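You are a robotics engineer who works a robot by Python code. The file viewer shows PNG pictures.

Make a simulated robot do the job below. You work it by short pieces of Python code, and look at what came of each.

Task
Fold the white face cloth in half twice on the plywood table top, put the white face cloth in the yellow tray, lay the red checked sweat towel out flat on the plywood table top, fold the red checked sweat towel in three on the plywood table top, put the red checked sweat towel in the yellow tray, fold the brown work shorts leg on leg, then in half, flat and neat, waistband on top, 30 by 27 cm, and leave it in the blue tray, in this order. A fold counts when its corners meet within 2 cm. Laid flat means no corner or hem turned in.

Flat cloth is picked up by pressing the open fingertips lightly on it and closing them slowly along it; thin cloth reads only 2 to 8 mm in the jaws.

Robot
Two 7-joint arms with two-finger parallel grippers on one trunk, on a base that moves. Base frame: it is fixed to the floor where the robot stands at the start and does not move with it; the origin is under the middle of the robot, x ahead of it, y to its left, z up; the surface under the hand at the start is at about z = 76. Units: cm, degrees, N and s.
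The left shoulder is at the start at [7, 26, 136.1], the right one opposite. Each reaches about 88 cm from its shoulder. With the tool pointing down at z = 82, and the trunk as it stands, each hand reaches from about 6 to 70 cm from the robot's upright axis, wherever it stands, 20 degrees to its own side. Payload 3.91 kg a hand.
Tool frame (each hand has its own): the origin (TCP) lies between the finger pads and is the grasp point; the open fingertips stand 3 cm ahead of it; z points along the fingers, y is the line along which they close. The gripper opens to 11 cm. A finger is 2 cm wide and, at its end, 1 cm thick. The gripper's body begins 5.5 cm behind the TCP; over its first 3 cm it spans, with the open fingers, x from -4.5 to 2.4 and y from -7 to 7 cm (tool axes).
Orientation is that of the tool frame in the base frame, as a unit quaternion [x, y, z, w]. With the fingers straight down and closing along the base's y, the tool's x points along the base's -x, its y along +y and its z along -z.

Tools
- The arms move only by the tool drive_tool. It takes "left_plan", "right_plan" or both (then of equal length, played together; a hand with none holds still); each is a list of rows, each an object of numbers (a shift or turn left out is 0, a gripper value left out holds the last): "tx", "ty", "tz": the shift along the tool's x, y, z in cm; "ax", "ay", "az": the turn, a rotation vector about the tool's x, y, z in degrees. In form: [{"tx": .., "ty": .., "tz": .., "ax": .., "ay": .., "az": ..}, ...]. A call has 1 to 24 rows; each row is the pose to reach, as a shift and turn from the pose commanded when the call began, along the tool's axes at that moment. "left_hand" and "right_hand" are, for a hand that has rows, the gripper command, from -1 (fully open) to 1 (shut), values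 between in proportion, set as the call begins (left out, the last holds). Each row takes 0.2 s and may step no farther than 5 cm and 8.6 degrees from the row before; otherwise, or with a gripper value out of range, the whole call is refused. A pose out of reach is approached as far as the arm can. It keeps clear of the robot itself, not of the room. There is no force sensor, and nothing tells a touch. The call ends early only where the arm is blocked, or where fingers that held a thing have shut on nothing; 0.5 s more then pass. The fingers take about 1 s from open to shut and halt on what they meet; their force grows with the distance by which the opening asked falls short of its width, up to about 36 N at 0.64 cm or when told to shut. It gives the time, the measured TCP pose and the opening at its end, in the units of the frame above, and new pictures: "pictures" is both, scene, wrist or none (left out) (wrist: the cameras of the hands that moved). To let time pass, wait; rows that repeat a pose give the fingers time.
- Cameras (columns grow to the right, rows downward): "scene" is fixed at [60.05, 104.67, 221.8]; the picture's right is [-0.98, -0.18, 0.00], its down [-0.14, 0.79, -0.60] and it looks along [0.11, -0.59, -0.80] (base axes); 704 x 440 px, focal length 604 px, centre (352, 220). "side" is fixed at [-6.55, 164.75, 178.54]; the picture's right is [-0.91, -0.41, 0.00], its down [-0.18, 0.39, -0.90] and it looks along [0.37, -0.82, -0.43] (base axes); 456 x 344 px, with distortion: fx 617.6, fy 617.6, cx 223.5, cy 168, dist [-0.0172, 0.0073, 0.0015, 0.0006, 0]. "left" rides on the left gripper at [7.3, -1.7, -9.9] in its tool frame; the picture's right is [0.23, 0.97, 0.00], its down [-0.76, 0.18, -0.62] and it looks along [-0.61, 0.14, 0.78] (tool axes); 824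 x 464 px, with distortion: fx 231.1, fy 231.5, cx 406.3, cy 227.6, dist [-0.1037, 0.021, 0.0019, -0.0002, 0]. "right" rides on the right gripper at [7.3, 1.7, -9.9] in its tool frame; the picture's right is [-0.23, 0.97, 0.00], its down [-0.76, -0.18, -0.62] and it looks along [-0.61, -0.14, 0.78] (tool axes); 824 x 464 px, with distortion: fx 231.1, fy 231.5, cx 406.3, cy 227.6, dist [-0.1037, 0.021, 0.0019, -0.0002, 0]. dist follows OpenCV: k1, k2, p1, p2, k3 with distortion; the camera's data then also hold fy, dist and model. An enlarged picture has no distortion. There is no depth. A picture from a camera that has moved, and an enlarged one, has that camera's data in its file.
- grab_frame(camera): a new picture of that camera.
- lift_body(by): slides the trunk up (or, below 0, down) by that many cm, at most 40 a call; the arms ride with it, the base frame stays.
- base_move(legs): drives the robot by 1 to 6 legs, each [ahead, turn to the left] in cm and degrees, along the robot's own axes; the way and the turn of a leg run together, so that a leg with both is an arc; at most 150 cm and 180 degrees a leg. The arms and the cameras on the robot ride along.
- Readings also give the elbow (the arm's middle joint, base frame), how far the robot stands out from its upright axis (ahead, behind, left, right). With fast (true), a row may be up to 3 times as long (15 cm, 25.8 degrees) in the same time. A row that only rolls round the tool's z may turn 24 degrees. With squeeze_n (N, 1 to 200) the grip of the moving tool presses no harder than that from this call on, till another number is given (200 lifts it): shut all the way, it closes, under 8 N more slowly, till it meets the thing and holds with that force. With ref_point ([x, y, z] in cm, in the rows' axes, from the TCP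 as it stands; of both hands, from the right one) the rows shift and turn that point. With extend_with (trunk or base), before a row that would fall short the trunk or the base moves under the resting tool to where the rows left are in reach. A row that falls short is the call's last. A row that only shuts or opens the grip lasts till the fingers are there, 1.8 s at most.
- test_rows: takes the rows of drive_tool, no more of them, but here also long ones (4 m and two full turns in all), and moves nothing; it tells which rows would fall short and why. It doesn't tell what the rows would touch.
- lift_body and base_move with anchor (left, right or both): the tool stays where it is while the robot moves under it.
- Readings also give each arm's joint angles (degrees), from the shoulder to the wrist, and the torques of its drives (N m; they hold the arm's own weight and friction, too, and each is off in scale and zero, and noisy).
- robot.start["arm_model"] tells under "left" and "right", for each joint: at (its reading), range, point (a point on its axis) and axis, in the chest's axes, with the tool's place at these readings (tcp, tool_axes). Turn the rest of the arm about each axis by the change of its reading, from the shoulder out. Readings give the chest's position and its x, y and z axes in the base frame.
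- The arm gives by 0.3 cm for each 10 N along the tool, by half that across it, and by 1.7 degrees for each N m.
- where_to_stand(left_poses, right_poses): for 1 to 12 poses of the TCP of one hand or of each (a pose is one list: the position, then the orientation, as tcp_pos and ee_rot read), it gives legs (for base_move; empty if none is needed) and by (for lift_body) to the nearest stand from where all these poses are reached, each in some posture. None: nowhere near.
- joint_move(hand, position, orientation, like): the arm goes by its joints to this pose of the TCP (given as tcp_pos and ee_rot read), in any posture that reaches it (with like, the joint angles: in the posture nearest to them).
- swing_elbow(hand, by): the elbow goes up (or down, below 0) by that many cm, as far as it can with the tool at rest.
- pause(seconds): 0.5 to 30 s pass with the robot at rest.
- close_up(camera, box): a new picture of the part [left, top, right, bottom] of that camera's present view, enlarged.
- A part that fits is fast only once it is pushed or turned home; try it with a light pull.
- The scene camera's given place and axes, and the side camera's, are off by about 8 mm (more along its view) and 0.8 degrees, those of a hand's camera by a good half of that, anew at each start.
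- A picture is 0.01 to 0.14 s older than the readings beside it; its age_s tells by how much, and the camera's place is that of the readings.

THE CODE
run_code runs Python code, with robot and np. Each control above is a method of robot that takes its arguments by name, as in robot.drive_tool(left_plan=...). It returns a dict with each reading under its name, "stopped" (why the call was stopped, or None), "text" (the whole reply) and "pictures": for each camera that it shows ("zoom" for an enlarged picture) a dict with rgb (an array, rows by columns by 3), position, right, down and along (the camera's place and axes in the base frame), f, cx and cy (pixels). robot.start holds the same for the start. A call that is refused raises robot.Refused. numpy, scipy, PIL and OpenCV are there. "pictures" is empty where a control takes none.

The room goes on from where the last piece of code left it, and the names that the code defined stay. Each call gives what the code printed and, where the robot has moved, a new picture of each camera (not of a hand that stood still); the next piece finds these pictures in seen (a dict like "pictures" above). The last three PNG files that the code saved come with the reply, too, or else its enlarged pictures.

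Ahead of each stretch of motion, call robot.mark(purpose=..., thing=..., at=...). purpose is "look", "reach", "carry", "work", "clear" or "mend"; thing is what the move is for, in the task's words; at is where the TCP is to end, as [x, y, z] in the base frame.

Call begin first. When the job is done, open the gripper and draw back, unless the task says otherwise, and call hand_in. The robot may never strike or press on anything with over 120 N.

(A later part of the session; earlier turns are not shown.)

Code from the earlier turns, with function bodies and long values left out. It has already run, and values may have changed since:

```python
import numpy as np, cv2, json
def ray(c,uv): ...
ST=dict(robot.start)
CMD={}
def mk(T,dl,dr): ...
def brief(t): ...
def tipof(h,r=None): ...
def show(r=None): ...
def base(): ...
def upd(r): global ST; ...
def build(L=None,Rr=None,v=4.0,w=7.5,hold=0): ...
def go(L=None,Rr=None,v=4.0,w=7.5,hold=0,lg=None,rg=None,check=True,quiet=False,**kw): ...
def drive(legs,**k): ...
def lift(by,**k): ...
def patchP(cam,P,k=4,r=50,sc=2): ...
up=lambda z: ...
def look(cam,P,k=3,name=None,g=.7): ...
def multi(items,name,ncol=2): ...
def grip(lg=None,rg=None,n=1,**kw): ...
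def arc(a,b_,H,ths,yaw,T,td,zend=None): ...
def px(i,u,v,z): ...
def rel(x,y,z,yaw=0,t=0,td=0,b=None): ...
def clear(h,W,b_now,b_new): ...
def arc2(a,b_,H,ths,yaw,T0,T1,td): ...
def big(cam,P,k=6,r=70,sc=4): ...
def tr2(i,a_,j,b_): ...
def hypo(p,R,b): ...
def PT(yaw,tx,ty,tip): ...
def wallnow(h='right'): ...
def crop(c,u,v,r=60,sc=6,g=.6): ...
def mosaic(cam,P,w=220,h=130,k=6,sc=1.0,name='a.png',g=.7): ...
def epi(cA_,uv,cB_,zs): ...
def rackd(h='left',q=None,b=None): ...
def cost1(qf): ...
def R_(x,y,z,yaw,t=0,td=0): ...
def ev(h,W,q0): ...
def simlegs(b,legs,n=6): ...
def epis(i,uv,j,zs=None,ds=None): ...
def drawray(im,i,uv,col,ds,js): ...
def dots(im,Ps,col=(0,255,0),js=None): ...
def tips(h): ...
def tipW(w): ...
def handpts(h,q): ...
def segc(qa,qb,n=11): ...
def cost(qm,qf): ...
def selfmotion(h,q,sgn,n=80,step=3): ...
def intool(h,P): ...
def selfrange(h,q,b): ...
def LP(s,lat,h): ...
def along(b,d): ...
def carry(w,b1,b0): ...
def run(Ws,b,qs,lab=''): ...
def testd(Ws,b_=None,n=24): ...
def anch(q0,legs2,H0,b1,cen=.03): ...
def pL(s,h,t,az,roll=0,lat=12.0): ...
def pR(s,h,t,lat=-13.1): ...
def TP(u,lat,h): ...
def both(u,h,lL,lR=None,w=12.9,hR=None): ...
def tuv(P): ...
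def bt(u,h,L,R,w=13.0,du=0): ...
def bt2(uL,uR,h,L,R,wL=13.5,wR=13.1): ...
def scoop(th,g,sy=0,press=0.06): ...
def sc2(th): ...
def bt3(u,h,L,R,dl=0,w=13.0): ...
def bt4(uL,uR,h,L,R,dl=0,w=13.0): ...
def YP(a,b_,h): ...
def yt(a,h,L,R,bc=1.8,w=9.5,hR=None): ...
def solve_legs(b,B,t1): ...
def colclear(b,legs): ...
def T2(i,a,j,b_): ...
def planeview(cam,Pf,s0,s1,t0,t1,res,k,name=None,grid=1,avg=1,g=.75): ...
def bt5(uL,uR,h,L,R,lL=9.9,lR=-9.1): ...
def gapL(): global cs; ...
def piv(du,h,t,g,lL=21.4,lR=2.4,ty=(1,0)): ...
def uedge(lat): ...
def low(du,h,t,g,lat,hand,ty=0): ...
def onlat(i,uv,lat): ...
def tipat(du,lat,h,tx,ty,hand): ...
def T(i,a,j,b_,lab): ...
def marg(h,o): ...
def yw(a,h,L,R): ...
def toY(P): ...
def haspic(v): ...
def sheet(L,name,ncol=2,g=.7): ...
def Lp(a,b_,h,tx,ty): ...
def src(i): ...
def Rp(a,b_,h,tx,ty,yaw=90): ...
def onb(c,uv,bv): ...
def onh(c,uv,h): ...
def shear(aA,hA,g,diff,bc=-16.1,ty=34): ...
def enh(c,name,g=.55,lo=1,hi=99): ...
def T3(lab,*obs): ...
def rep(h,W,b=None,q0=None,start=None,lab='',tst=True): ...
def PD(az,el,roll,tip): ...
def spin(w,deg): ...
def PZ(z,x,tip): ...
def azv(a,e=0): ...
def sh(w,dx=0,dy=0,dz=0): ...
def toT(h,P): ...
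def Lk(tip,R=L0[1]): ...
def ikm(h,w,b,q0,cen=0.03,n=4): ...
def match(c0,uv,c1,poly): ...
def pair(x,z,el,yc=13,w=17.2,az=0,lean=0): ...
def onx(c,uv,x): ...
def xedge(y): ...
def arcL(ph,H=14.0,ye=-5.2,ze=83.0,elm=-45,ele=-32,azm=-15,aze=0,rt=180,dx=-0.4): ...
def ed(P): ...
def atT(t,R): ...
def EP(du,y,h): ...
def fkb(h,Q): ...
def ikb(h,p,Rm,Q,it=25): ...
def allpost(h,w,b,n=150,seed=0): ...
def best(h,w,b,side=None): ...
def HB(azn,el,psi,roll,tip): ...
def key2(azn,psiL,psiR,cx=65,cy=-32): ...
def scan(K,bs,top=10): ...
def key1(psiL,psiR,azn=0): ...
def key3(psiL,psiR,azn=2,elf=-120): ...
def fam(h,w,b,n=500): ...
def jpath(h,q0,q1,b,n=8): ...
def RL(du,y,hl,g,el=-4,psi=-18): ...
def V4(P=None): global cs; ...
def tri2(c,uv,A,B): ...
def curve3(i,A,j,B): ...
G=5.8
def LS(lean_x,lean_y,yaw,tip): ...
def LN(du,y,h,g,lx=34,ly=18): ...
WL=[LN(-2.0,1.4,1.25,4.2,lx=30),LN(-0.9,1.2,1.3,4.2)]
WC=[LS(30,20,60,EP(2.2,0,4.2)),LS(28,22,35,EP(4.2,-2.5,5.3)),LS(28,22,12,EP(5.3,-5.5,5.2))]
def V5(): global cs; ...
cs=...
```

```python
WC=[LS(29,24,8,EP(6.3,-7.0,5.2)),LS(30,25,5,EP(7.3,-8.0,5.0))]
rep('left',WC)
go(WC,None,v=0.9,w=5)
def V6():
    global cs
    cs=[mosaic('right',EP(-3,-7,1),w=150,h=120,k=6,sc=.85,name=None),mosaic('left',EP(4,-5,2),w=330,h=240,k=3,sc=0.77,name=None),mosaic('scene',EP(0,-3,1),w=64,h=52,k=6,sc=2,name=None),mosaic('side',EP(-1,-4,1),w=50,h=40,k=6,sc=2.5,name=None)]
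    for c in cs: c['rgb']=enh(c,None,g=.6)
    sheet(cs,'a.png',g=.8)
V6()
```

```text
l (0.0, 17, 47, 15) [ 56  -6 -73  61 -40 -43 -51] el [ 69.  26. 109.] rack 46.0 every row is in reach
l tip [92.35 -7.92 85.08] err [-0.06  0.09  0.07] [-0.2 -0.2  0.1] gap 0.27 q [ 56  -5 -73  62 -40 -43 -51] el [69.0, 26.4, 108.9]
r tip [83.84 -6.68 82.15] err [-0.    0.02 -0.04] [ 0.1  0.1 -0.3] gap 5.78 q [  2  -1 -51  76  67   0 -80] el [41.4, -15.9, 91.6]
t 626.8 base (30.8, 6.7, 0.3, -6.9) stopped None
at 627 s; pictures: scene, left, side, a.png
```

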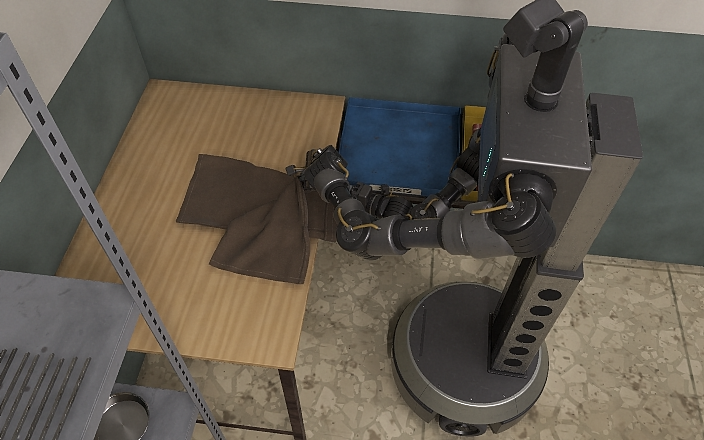

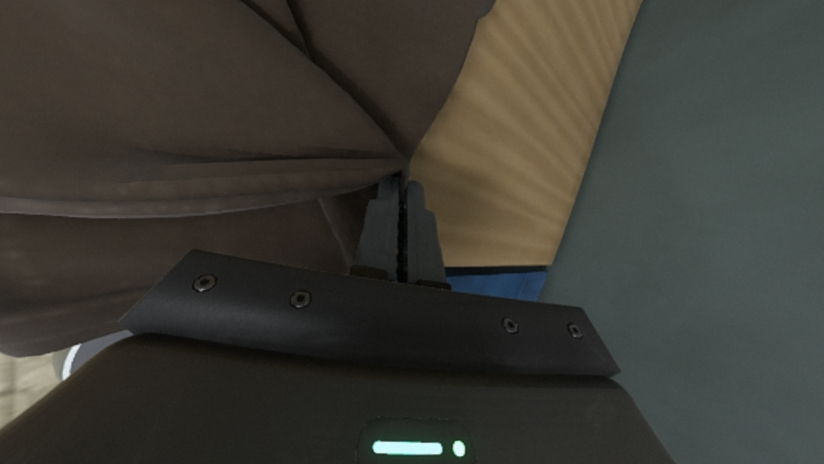

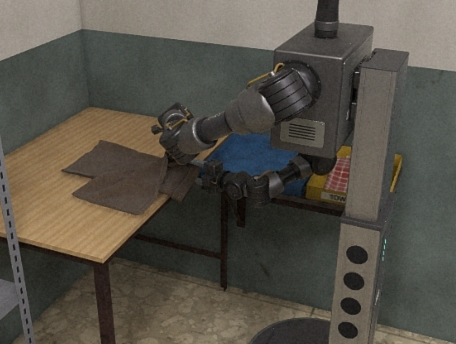

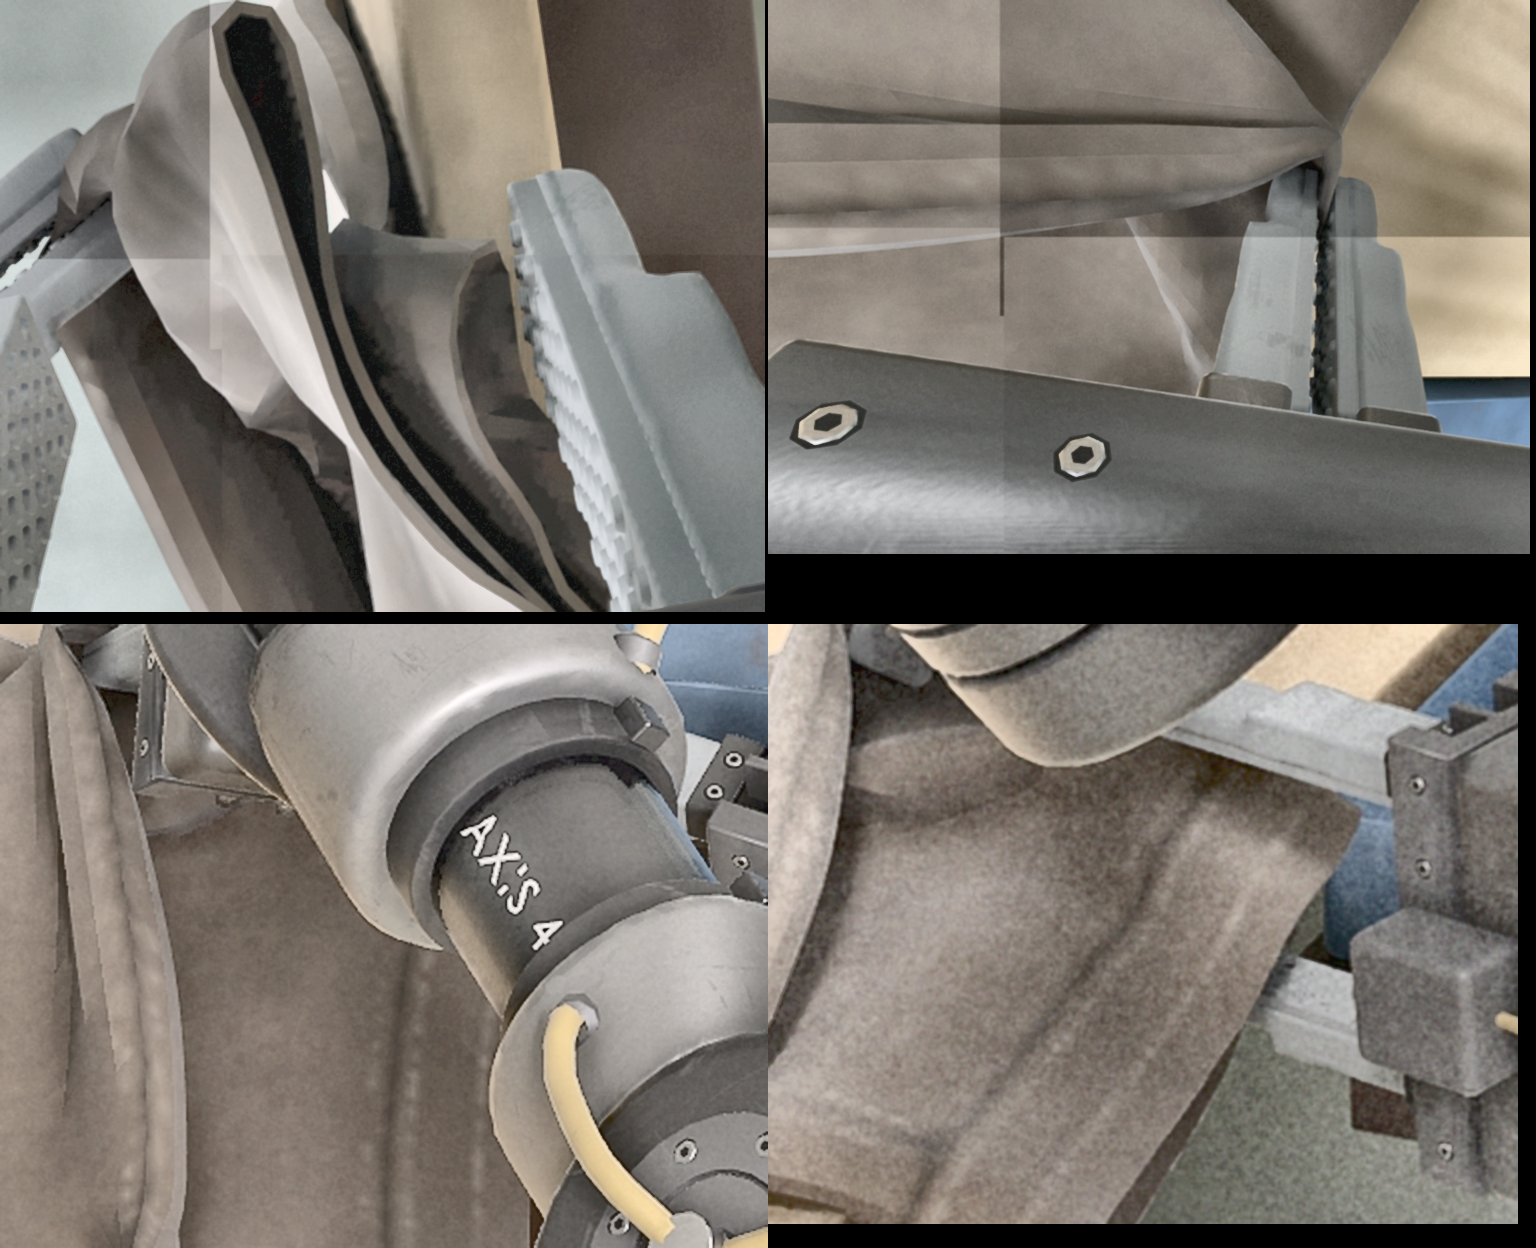

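```python
P,e=tr2(0,(245,2),3,(1358,815)); print('up',ed(P),e)
d=ray(cs[0],(490,242)); print([ed(cs[0]['position']+d*t) for t in(9,11,13,15)])
cs=[mosaic('right',EP(-3,-8,1.5),w=200,h=190,k=6,sc=.62,name=None),mosaic('left',EP(5,0,1),w=420,h=300,k=3,sc=0.6,name=None),mosaic('scene',EP(10,3,1),w=130,h=120,k=6,sc=.95,name=None),mosaic('side',EP(2,2,1),w=84,h=74,k=6,sc=1.5,name=None)]
for c in cs: c['rgb']=enh(c,None,g=.6)
sheet(cs,'a.png',g=.8);
```

```text
up [ -3.79 -10.14   1.66] 0.05
[array([-6.76, -8.1 ,  0.28]), array([-4.79, -7.73,  0.02]), array([-2.83, -7.37, -0.25]), array([-0.87, -7.  , -0.51])]
at 627 s; pictures: a.png
```

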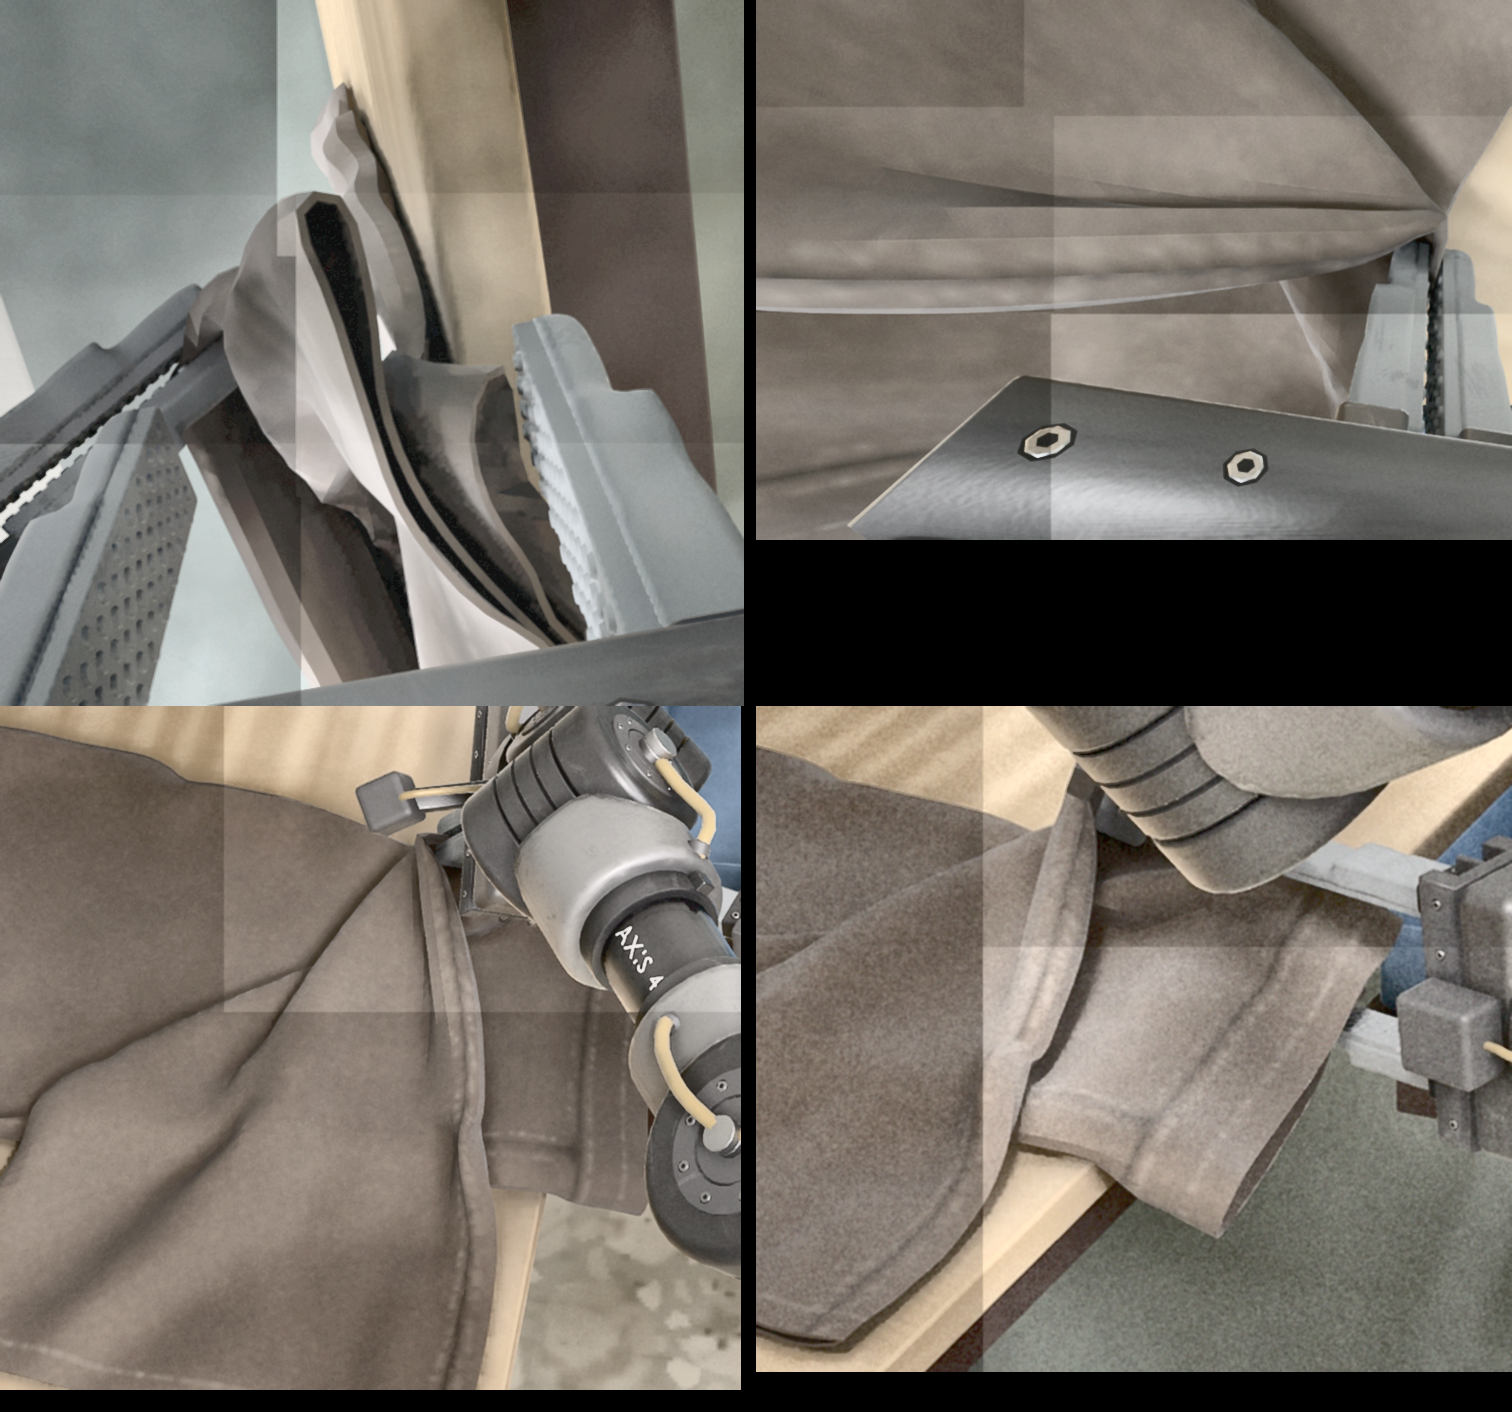

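```python
WC=[LS(30,24,-3,EP(7.9,-4.6,4.5))]
rep('left',WC)
go(WC,None,v=0.9,w=4)
V6()
```

```text
l (0.0, 17, 47, 15) [ 57  -1 -76  65 -41 -42 -56] el [ 70.  29. 109.] rack 44.5 every row is in reach
l tip [92.76 -4.55 84.51] err [-0.11  0.05  0.01] [-0.2 -0.1  0.2] gap 0.27 q [ 57  -1 -76  66 -41 -42 -55] el [69.7, 29.3, 109.2]
r tip [83.84 -6.69 82.14] err [-0.    0.01 -0.05] [ 0.1  0.1 -0.3] gap 5.78 q [  2  -1 -51  76  67   0 -80] el [41.4, -15.9, 91.6]
t 628.2 base (30.8, 6.7, 0.3, -6.9) stopped None
at 628 s; pictures: scene, left, side, a.png
```

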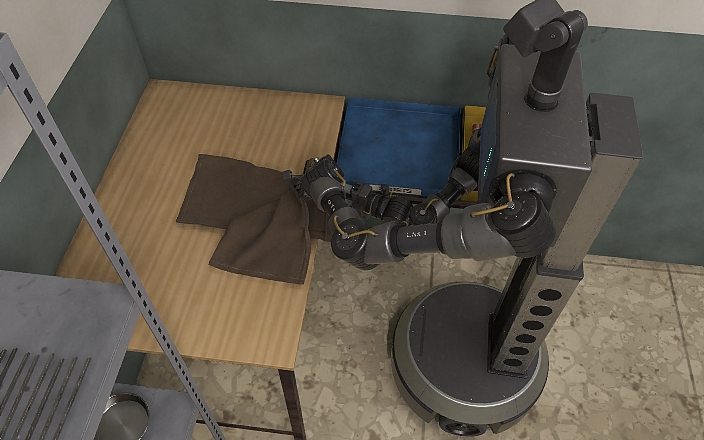

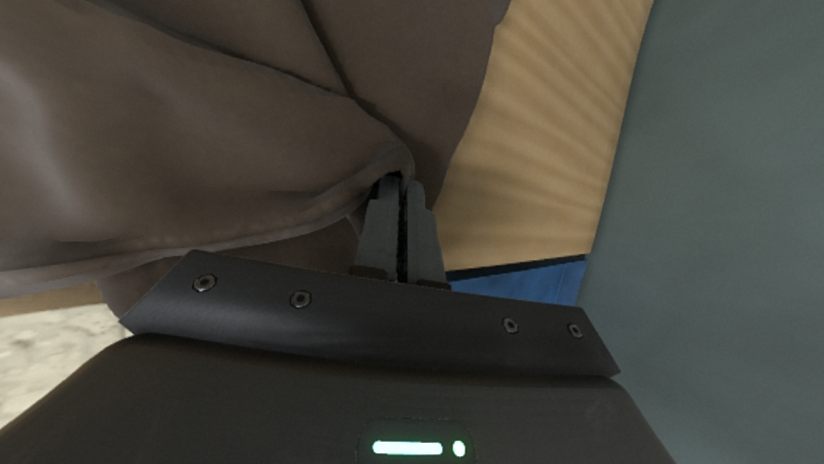

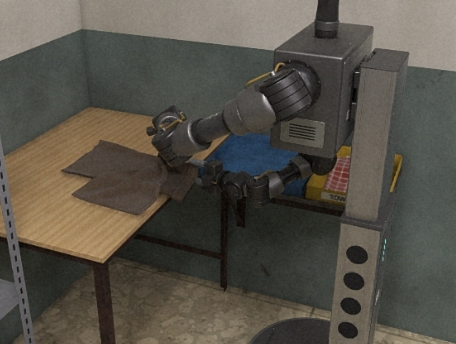

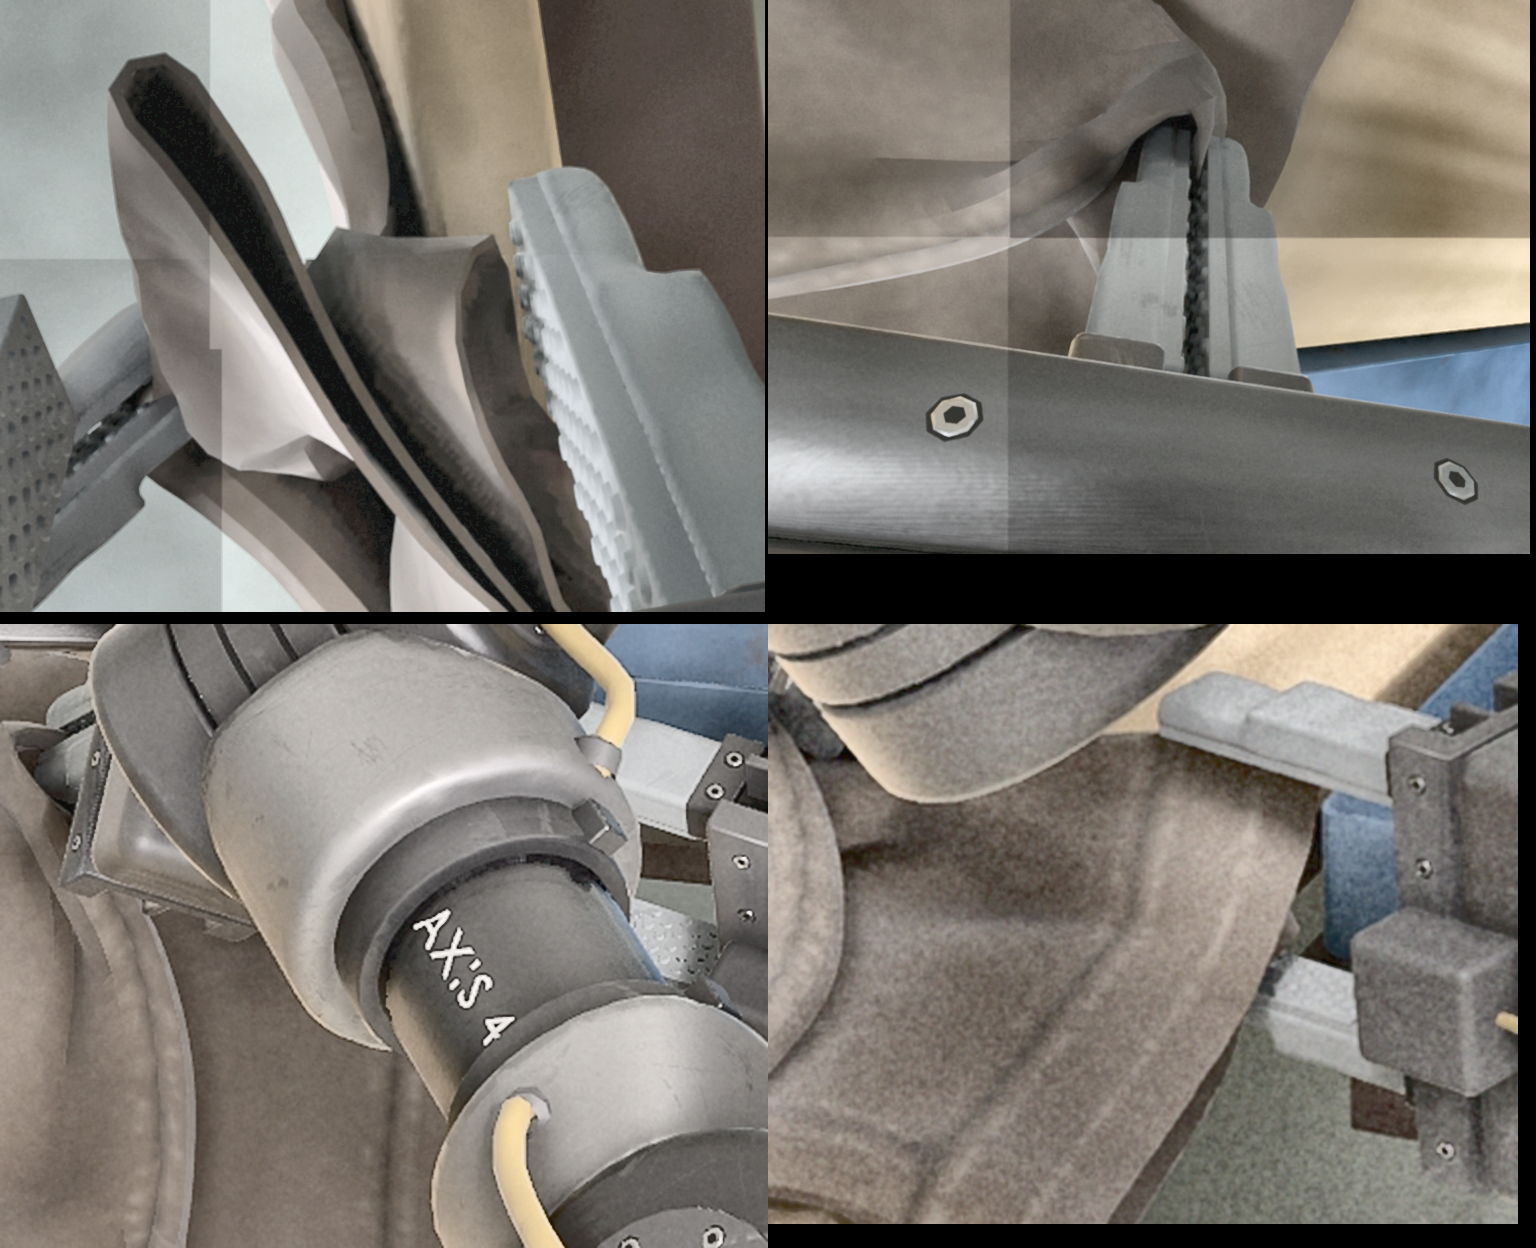

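```python
P,e=tr2(0,(150,58),3,(1321,790)); print('up',ed(P),e)
P,e=tr2(0,(485,236),3,(1298,935)); print('low?',ed(P),e)
B1=curve3(3,[(1315,830),(1295,900),(1265,975),(1235,1030),(1200,1080)],0,[(112,90),(200,215),(280,345),(360,465),(440,560),(490,610)])
cs=[mosaic('scene',EP(8,4,1),w=130,h=110,k=6,sc=1.0,name=None),mosaic('side',EP(1,2,1),w=70,h=60,k=6,sc=1.85,name=None)]
for c in cs: c['rgb']=enh(c,None,g=.6)
sheet(cs,'a.png',g=.8);
```

```text
up [-3.06 -9.78  2.54] 0.25
low? [-3.39 -7.48 -0.26] 0.13
(1315, 830) [-3.79 -7.67  2.33] 0.01 [244. 287.]
(1295, 900) [-4.18 -5.67  1.54] 0.01 [365. 471.]
(1265, 975) [-4.21 -3.87  0.52] 0.07 [488. 608.]
(1235, 1030) [-3.65 -3.28 -0.07] 0.68 [488. 608.]
(1200, 1080) [-2.98 -2.65 -0.61] 1.22 [488. 608.]
at 628 s; pictures: a.png
```

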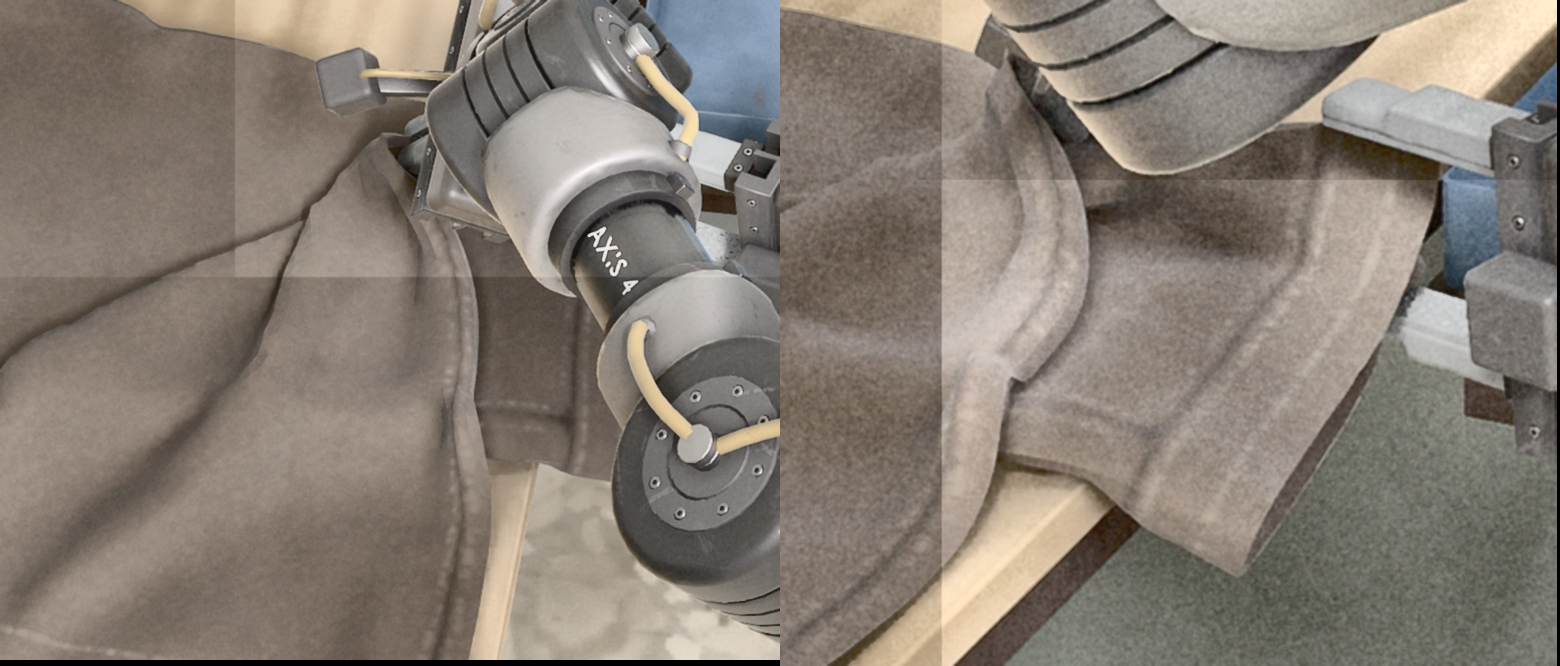

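```python
print(ed(px(0,530,463,80.4)),ed(px(0,490,460,80.4)),ed(px(0,500,408,81.3)))
WC=[LS(29,22,-2,EP(8.6,-1.5,8)),LS(27,18,0,EP(8.3,4,13)),LS(25,12,0,EP(7.6,11.5,16.3))]
rep('left',WC)
robot.mark(purpose='work',thing='brown work shorts',at=[float(x) for x in WC[-1][0]])
go(WC,None,v=2.2,w=5)
def V7():
    global cs
    cs=[mosaic('right',EP(-2,-3,4),w=300,h=230,k=3,sc=.85,name=None),mosaic('left',EP(6,4,1),w=500,h=330,k=2,sc=0.77,name=None),mosaic('scene',EP(8,3,4),w=140,h=115,k=6,sc=.9,name=None),mosaic('side',EP(3,2,5),w=110,h=90,k=6,sc=1.15,name=None)]
    for c in cs: c['rgb']=enh(c,None,g=.6)
    sheet(cs,'a.png',g=.8)
V7()
```

```text
[ 0.08 10.16  0.4 ] [ 2.   10.32  0.4 ] [1.88 7.87 1.3 ]
 l (0.0, 7, 50, 16) [ 76  15 -79  90 -77 -33 -21] el [ 74.  40. 121.] rack 35.8 every row is in reach
l tip [91.81 11.61 96.26] err [-0.07  0.11 -0.04] [-0.1 -0.1  0.1] gap 0.27 q [ 74  15 -76  91 -79 -35 -22] el [73.7, 39.9, 119.9]
r tip [83.85 -6.68 82.15] err [ 0.01  0.02 -0.04] [ 0.1  0.1 -0.3] gap 5.78 q [  2  -1 -51  76  67   0 -81] el [41.4, -15.9, 91.5]
t 630.9 base (30.8, 6.7, 0.3, -6.9) stopped None
at 632 s; pictures: scene, left, side, a.png
```

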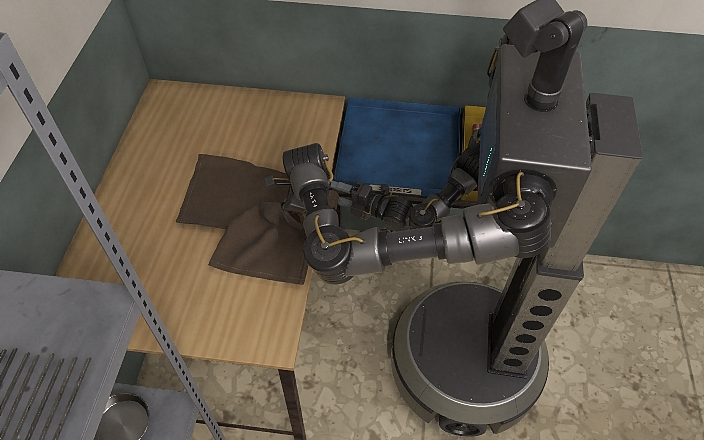

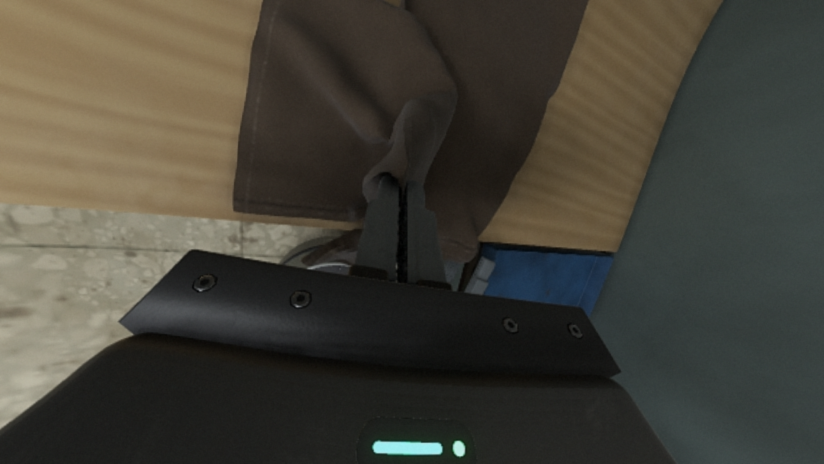

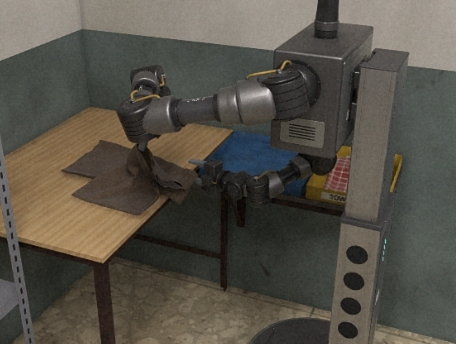

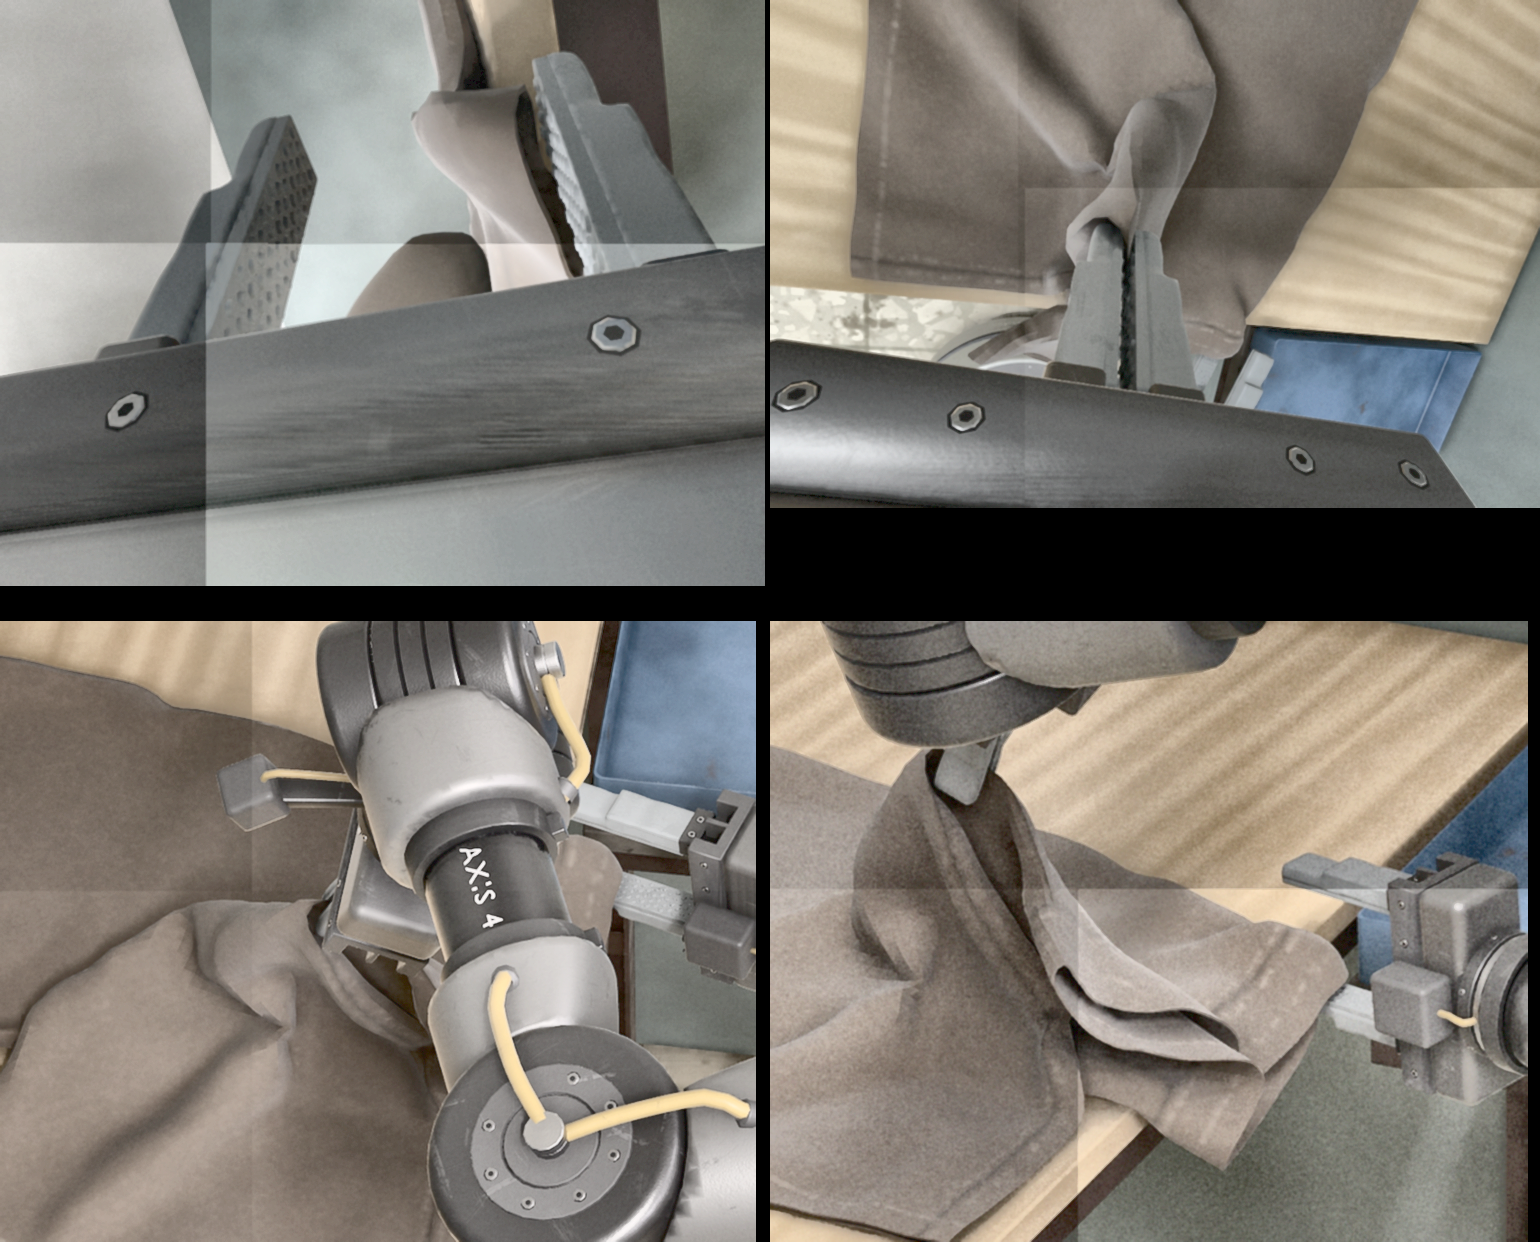

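```python
WC=[LS(27,18,0,EP(8.0,4,13)),LS(29,22,-2,EP(7.8,-2.5,8.5))]
rep('left',WC)
robot.mark(purpose='mend',thing='brown work shorts',at=[float(x) for x in WC[-1][0]])
go(WC,None,v=2.2,w=5)
def V7():
    global cs
    cs=[mosaic('right',EP(-2,-5,3),w=220,h=170,k=4,sc=.85,name=None),mosaic('left',EP(6,0,1),w=500,h=330,k=2,sc=0.75,name=None),mosaic('scene',EP(4,1,3),w=100,h=84,k=6,sc=1.25,name=None),mosaic('side',EP(0,1,3),w=76,h=64,k=6,sc=1.65,name=None)]
    for c in cs: c['rgb']=enh(c,None,g=.6)
    sheet(cs,'a.png',g=.8)
V7()
```

```text
l (0.0, 9, 52, 18) [ 69   1 -89  73 -49 -35 -34] el [ 73.  31. 116.] rack 35.7 every row is in reach
l tip [92.63 -2.47 88.52] err [-0.04  0.04  0.02] [-0.2  0.   0. ] gap 0.27 q [ 66   2 -84  72 -50 -38 -38] el [72.5, 31.0, 114.4]
r tip [83.84 -6.69 82.15] err [-0.    0.01 -0.04] [ 0.1  0.1 -0.3] gap 5.78 q [  2  -1 -51  76  67   0 -80] el [41.4, -15.9, 91.6]
t 634.2 base (30.8, 6.7, 0.3, -6.8) stopped None
at 635 s; pictures: scene, left, side, a.png
```

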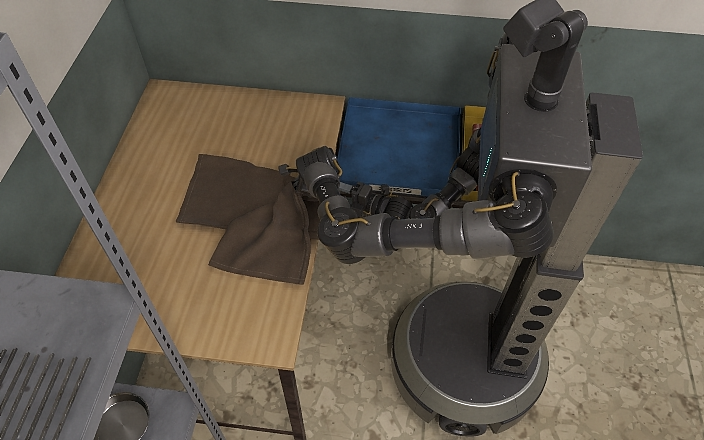

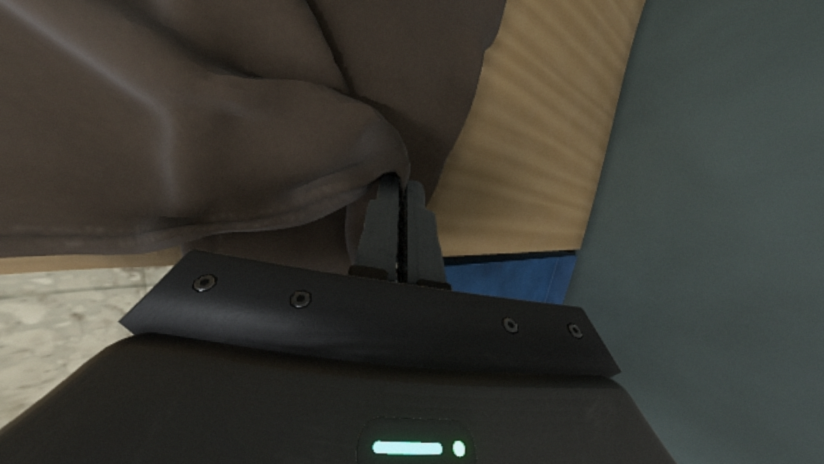

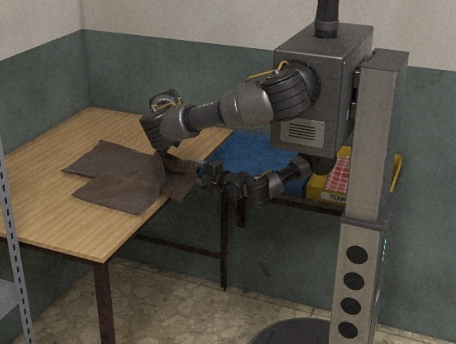

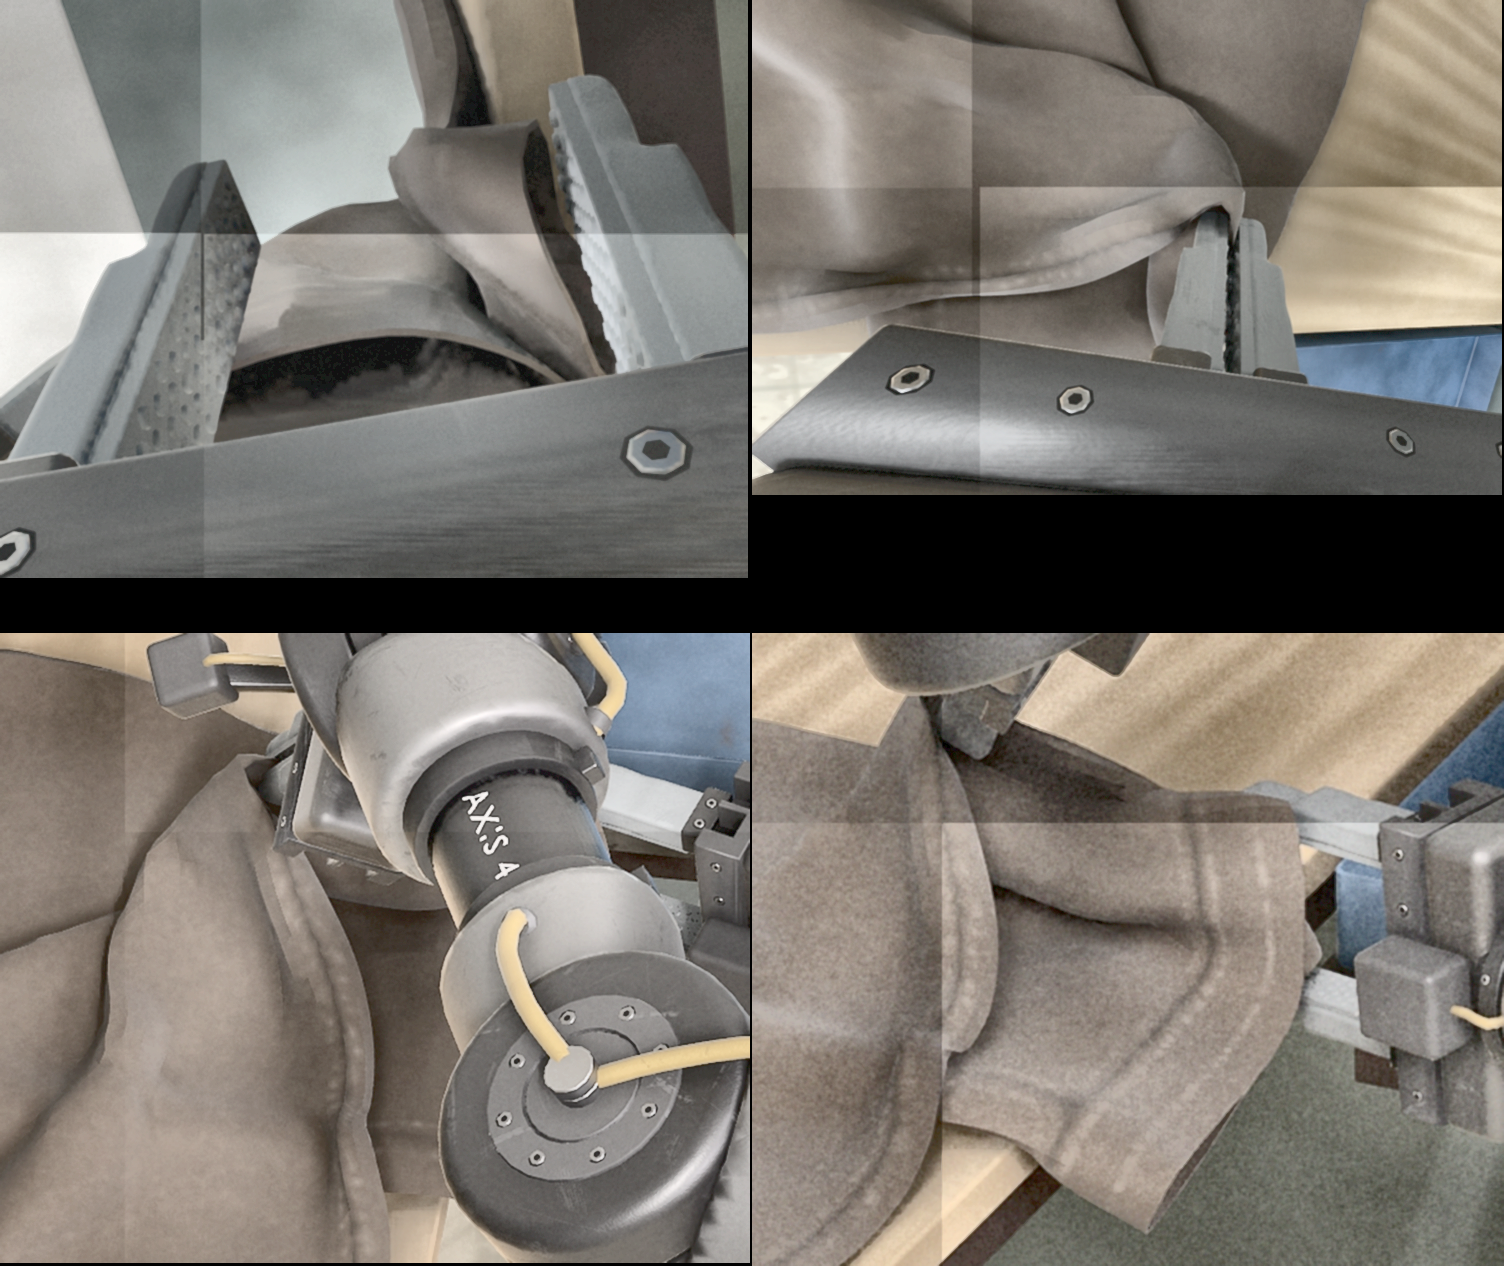

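```python
def raylist(i,uv,dus):
    c=cs[i]; d=ray(c,(uv[0]-c['off'][0],uv[1]-c['off'][1])); out=[]
    for du in dus:
        t=(xedge(-3)+du-c['position'][0])/d[0]; out.append(ed(c['position']+d*t))
    return out
print('corner side',raylist(3,(1293,803),(-2.5,-3,-3.5,-4)))
print('edge side',raylist(3,(1303,900),(-3,-3.5,-4)),raylist(3,(1298,1005),(-3.5,-4,-4.5)))
for uv in[(232,368),(330,337),(450,335),(560,380)]: print(uv,raylist(0,uv,(-2.5,-3.5,-4.5)))
print('low corner',[(ed(P),e) for P,e in[tr2(0,(533,123),3,(1322,958))]])
print(ed(tipof('left')))
```

```text
corner side [array([-2.67, -6.99,  5.6 ]), array([-3.13, -6.02,  6.12]), array([-3.59, -5.06,  6.64]), array([-4.05, -4.1 ,  7.16])]
edge side [array([-3.15, -6.66,  2.04]), array([-3.61, -5.7 ,  2.59]), array([-4.07, -4.73,  3.13])] [array([-3.59, -5.18, -1.33]), array([-4.05, -4.22, -0.76]), array([-4.51, -3.25, -0.19])]
(232, 368) [array([-2.56, -4.31,  5.8 ]), array([-3.57, -4.74,  5.46]), array([-4.59, -5.16,  5.12])]
(330, 337) [array([-2.56, -4.5 ,  3.91]), array([-3.58, -4.91,  3.72]), array([-4.6 , -5.32,  3.53])]
(450, 335) [array([-2.54, -4.05,  1.82]), array([-3.56, -4.5 ,  1.79]), array([-4.58, -4.94,  1.77])]
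(560, 380) [array([-2.49, -2.71,  0.04]), array([-3.51, -3.26,  0.15]), array([-4.53, -3.81,  0.26])]
low corner [(array([-3.51, -7.44, -0.31]), 0.21)]
[ 7.76 -2.47  8.52]
at 635 s; pictures: none, as the robot has not moved
```

```python
Rp1=PD(6,-2,-8,EP(-1.4,-4.4,5.5))
WR=[RL(-3.4,-6.9,-1.0,G),RL(-6.2,-6.9,-0.8,G),PD(-4,-3,-50,EP(-7,-5.8,4)),sh(Rp1,0,0,-4.2),Rp1]
o=rep('right',WR)
L0=CMD['left']
PG=[(L0,Rp1),(LS(27,18,0,EP(8.5,3.5,13.5)),PD(6,-2,-5,EP(-0.8,1.5,11))),(LS(25,14,0,EP(8.5,10,17.5)),PD(6,-2,0,EP(-0.6,9.5,14.6)))]
q1=run(PG,base(),[ST['left_joint angles'],o[-1]['q']])
RET=[(LS(27,18,0,EP(8.8,1.5,15)),PD(6,-4,-25,EP(-0.6,1.5,12.8))),(LS(29,22,0,EP(8.8,-4.5,9)),PD(5,-8,-60,EP(-0.7,-3.8,7.2))),(LS(30,24,0,EP(8.5,-7.5,4)),PD(3,-12,-88,EP(-0.9,-6.0,1.6)))]
run([PG[-1]]+RET,base(),q1)
print(testd([(L0,w) for w in WR]+PG[1:]+RET)[:300])
```

```text
r (0.0, 12, 25, 10) [   7   17  -66   92   58   -8 -156] el [ 44. -28.  93.]  every row is in reach
 l (0.0, 13, 52, 18) [ 80  14 -84  89 -71 -28 -20] el [ 75.  39. 123.] rack 35.5
 r (1.0, 0, 26, 10) [  27    2  -93   90   84  -27 -172] el [ 55. -18.  95.] rack 
 l (0.0, 14, 48, 16) [ 65  -7 -93  57 -38 -30 -39] el [ 71.  25. 114.] rack 35.4
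 r (1.0, 0, 26, 10) [  2  14 -54  92  48 -14 -80] el [ 41. -26.  92.] rack 
right hand would fall short: row 15 (row 15: joint 5, 7 at its end (1 is at the shoulder); short by 2.8 cm and 2.0 degrees; another posture of the arm reaches the last pose; with extend_with the robot looks for a place from which the rows are in reach)
at 635 s; pictures: scene, side
```

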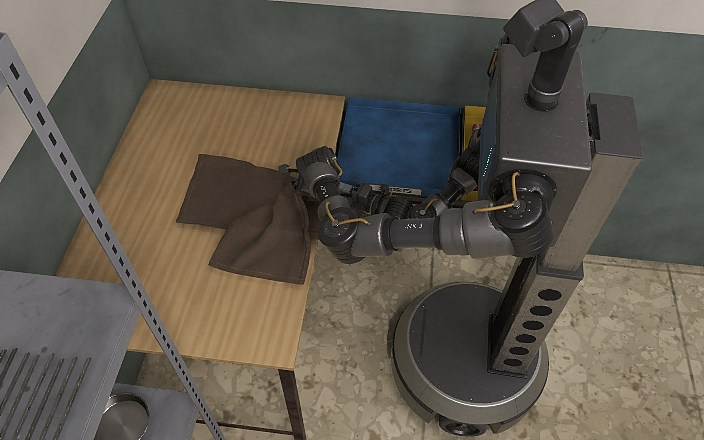

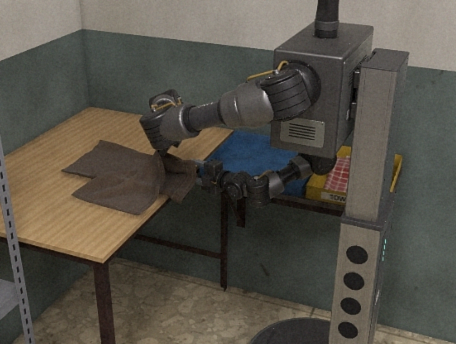

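```python
Rp1=PD(6,-2,-28,EP(-1.4,-4.4,5.5))
WR=[RL(-3.4,-6.9,-1.0,G),RL(-6.2,-6.9,-0.8,G),PD(-4,-3,-58,EP(-7,-5.8,3.6)),sh(Rp1,0,0,-4.2),Rp1]
o=rep('right',WR)
PG=[(L0,Rp1),(LS(27,18,0,EP(8.8,3.5,14.2)),PD(10,-4,-26,EP(-0.6,1.5,11.8))),(LS(25,14,0,EP(8.5,11.5,19.5)),PD(14,-6,-26,EP(-0.6,10.5,16.3)))]
q1=run(PG,base(),[ST['left_joint angles'],o[-1]['q']])
RET=[(LS(27,18,0,EP(8.8,1.5,15)),PD(10,-6,-40,EP(-0.6,1.5,12.8))),(LS(29,22,0,EP(8.8,-4.5,9)),PD(6,-8,-65,EP(-0.7,-3.8,7.2))),(LS(30,24,0,EP(8.5,-7.5,4)),PD(3,-12,-88,EP(-0.9,-6.0,1.6)))]
run([PG[-1]]+RET,base(),q1)
t=testd([(L0,w) for w in WR]+PG[1:]+RET); print(t[:300])
if 'short' not in t:
    robot.mark(purpose='mend',thing='brown work shorts',at=[float(x) for x in Rp1[0]])
    go(None,WR[:4],v=[1.2,1.6,2.5,2.5],w=8)
    V7()
```

```text
r (0.0, 19, 26, 10) [   4   15  -60   93   53   -6 -138] el [ 42. -27.  92.]  every row is in reach
 l (0.0, 13, 52, 18) [ 84  17 -87  92 -71 -25 -18] el [ 75.  41. 126.] rack 35.0
 r (0.0, 13, 27, 11) [  15    3  -71  103   60  -27 -159] el [ 48. -18.  93.] rack 
 l (0.0, 15, 48, 16) [ 66  -7 -95  57 -37 -29 -37] el [ 72.  25. 114.] rack 34.9
 r (0.0, 13, 26, 11) [  2  13 -53  92  48 -14 -80] el [ 41. -26.  92.] rack 
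every row is in reach
l tip [92.63 -2.46 88.56] err [-0.04  0.05  0.06] [-0.2  0.   0. ] gap 0.27 q [ 66   2 -84  73 -50 -38 -38] el [72.5, 31.0, 114.4]
r tip [79.33 -4.85 85.6 ] err [-0.04 -0.01 -0.03] [ 0.2  0.4 -0.1] gap 5.78 q [   2   18  -66   98   60   -6 -140] el [40.3, -28.51, 92.5]
t 637.6 base (30.8, 6.7, 0.3, -6.9) stopped None
at 638 s; pictures: scene, right, side, a.png
```

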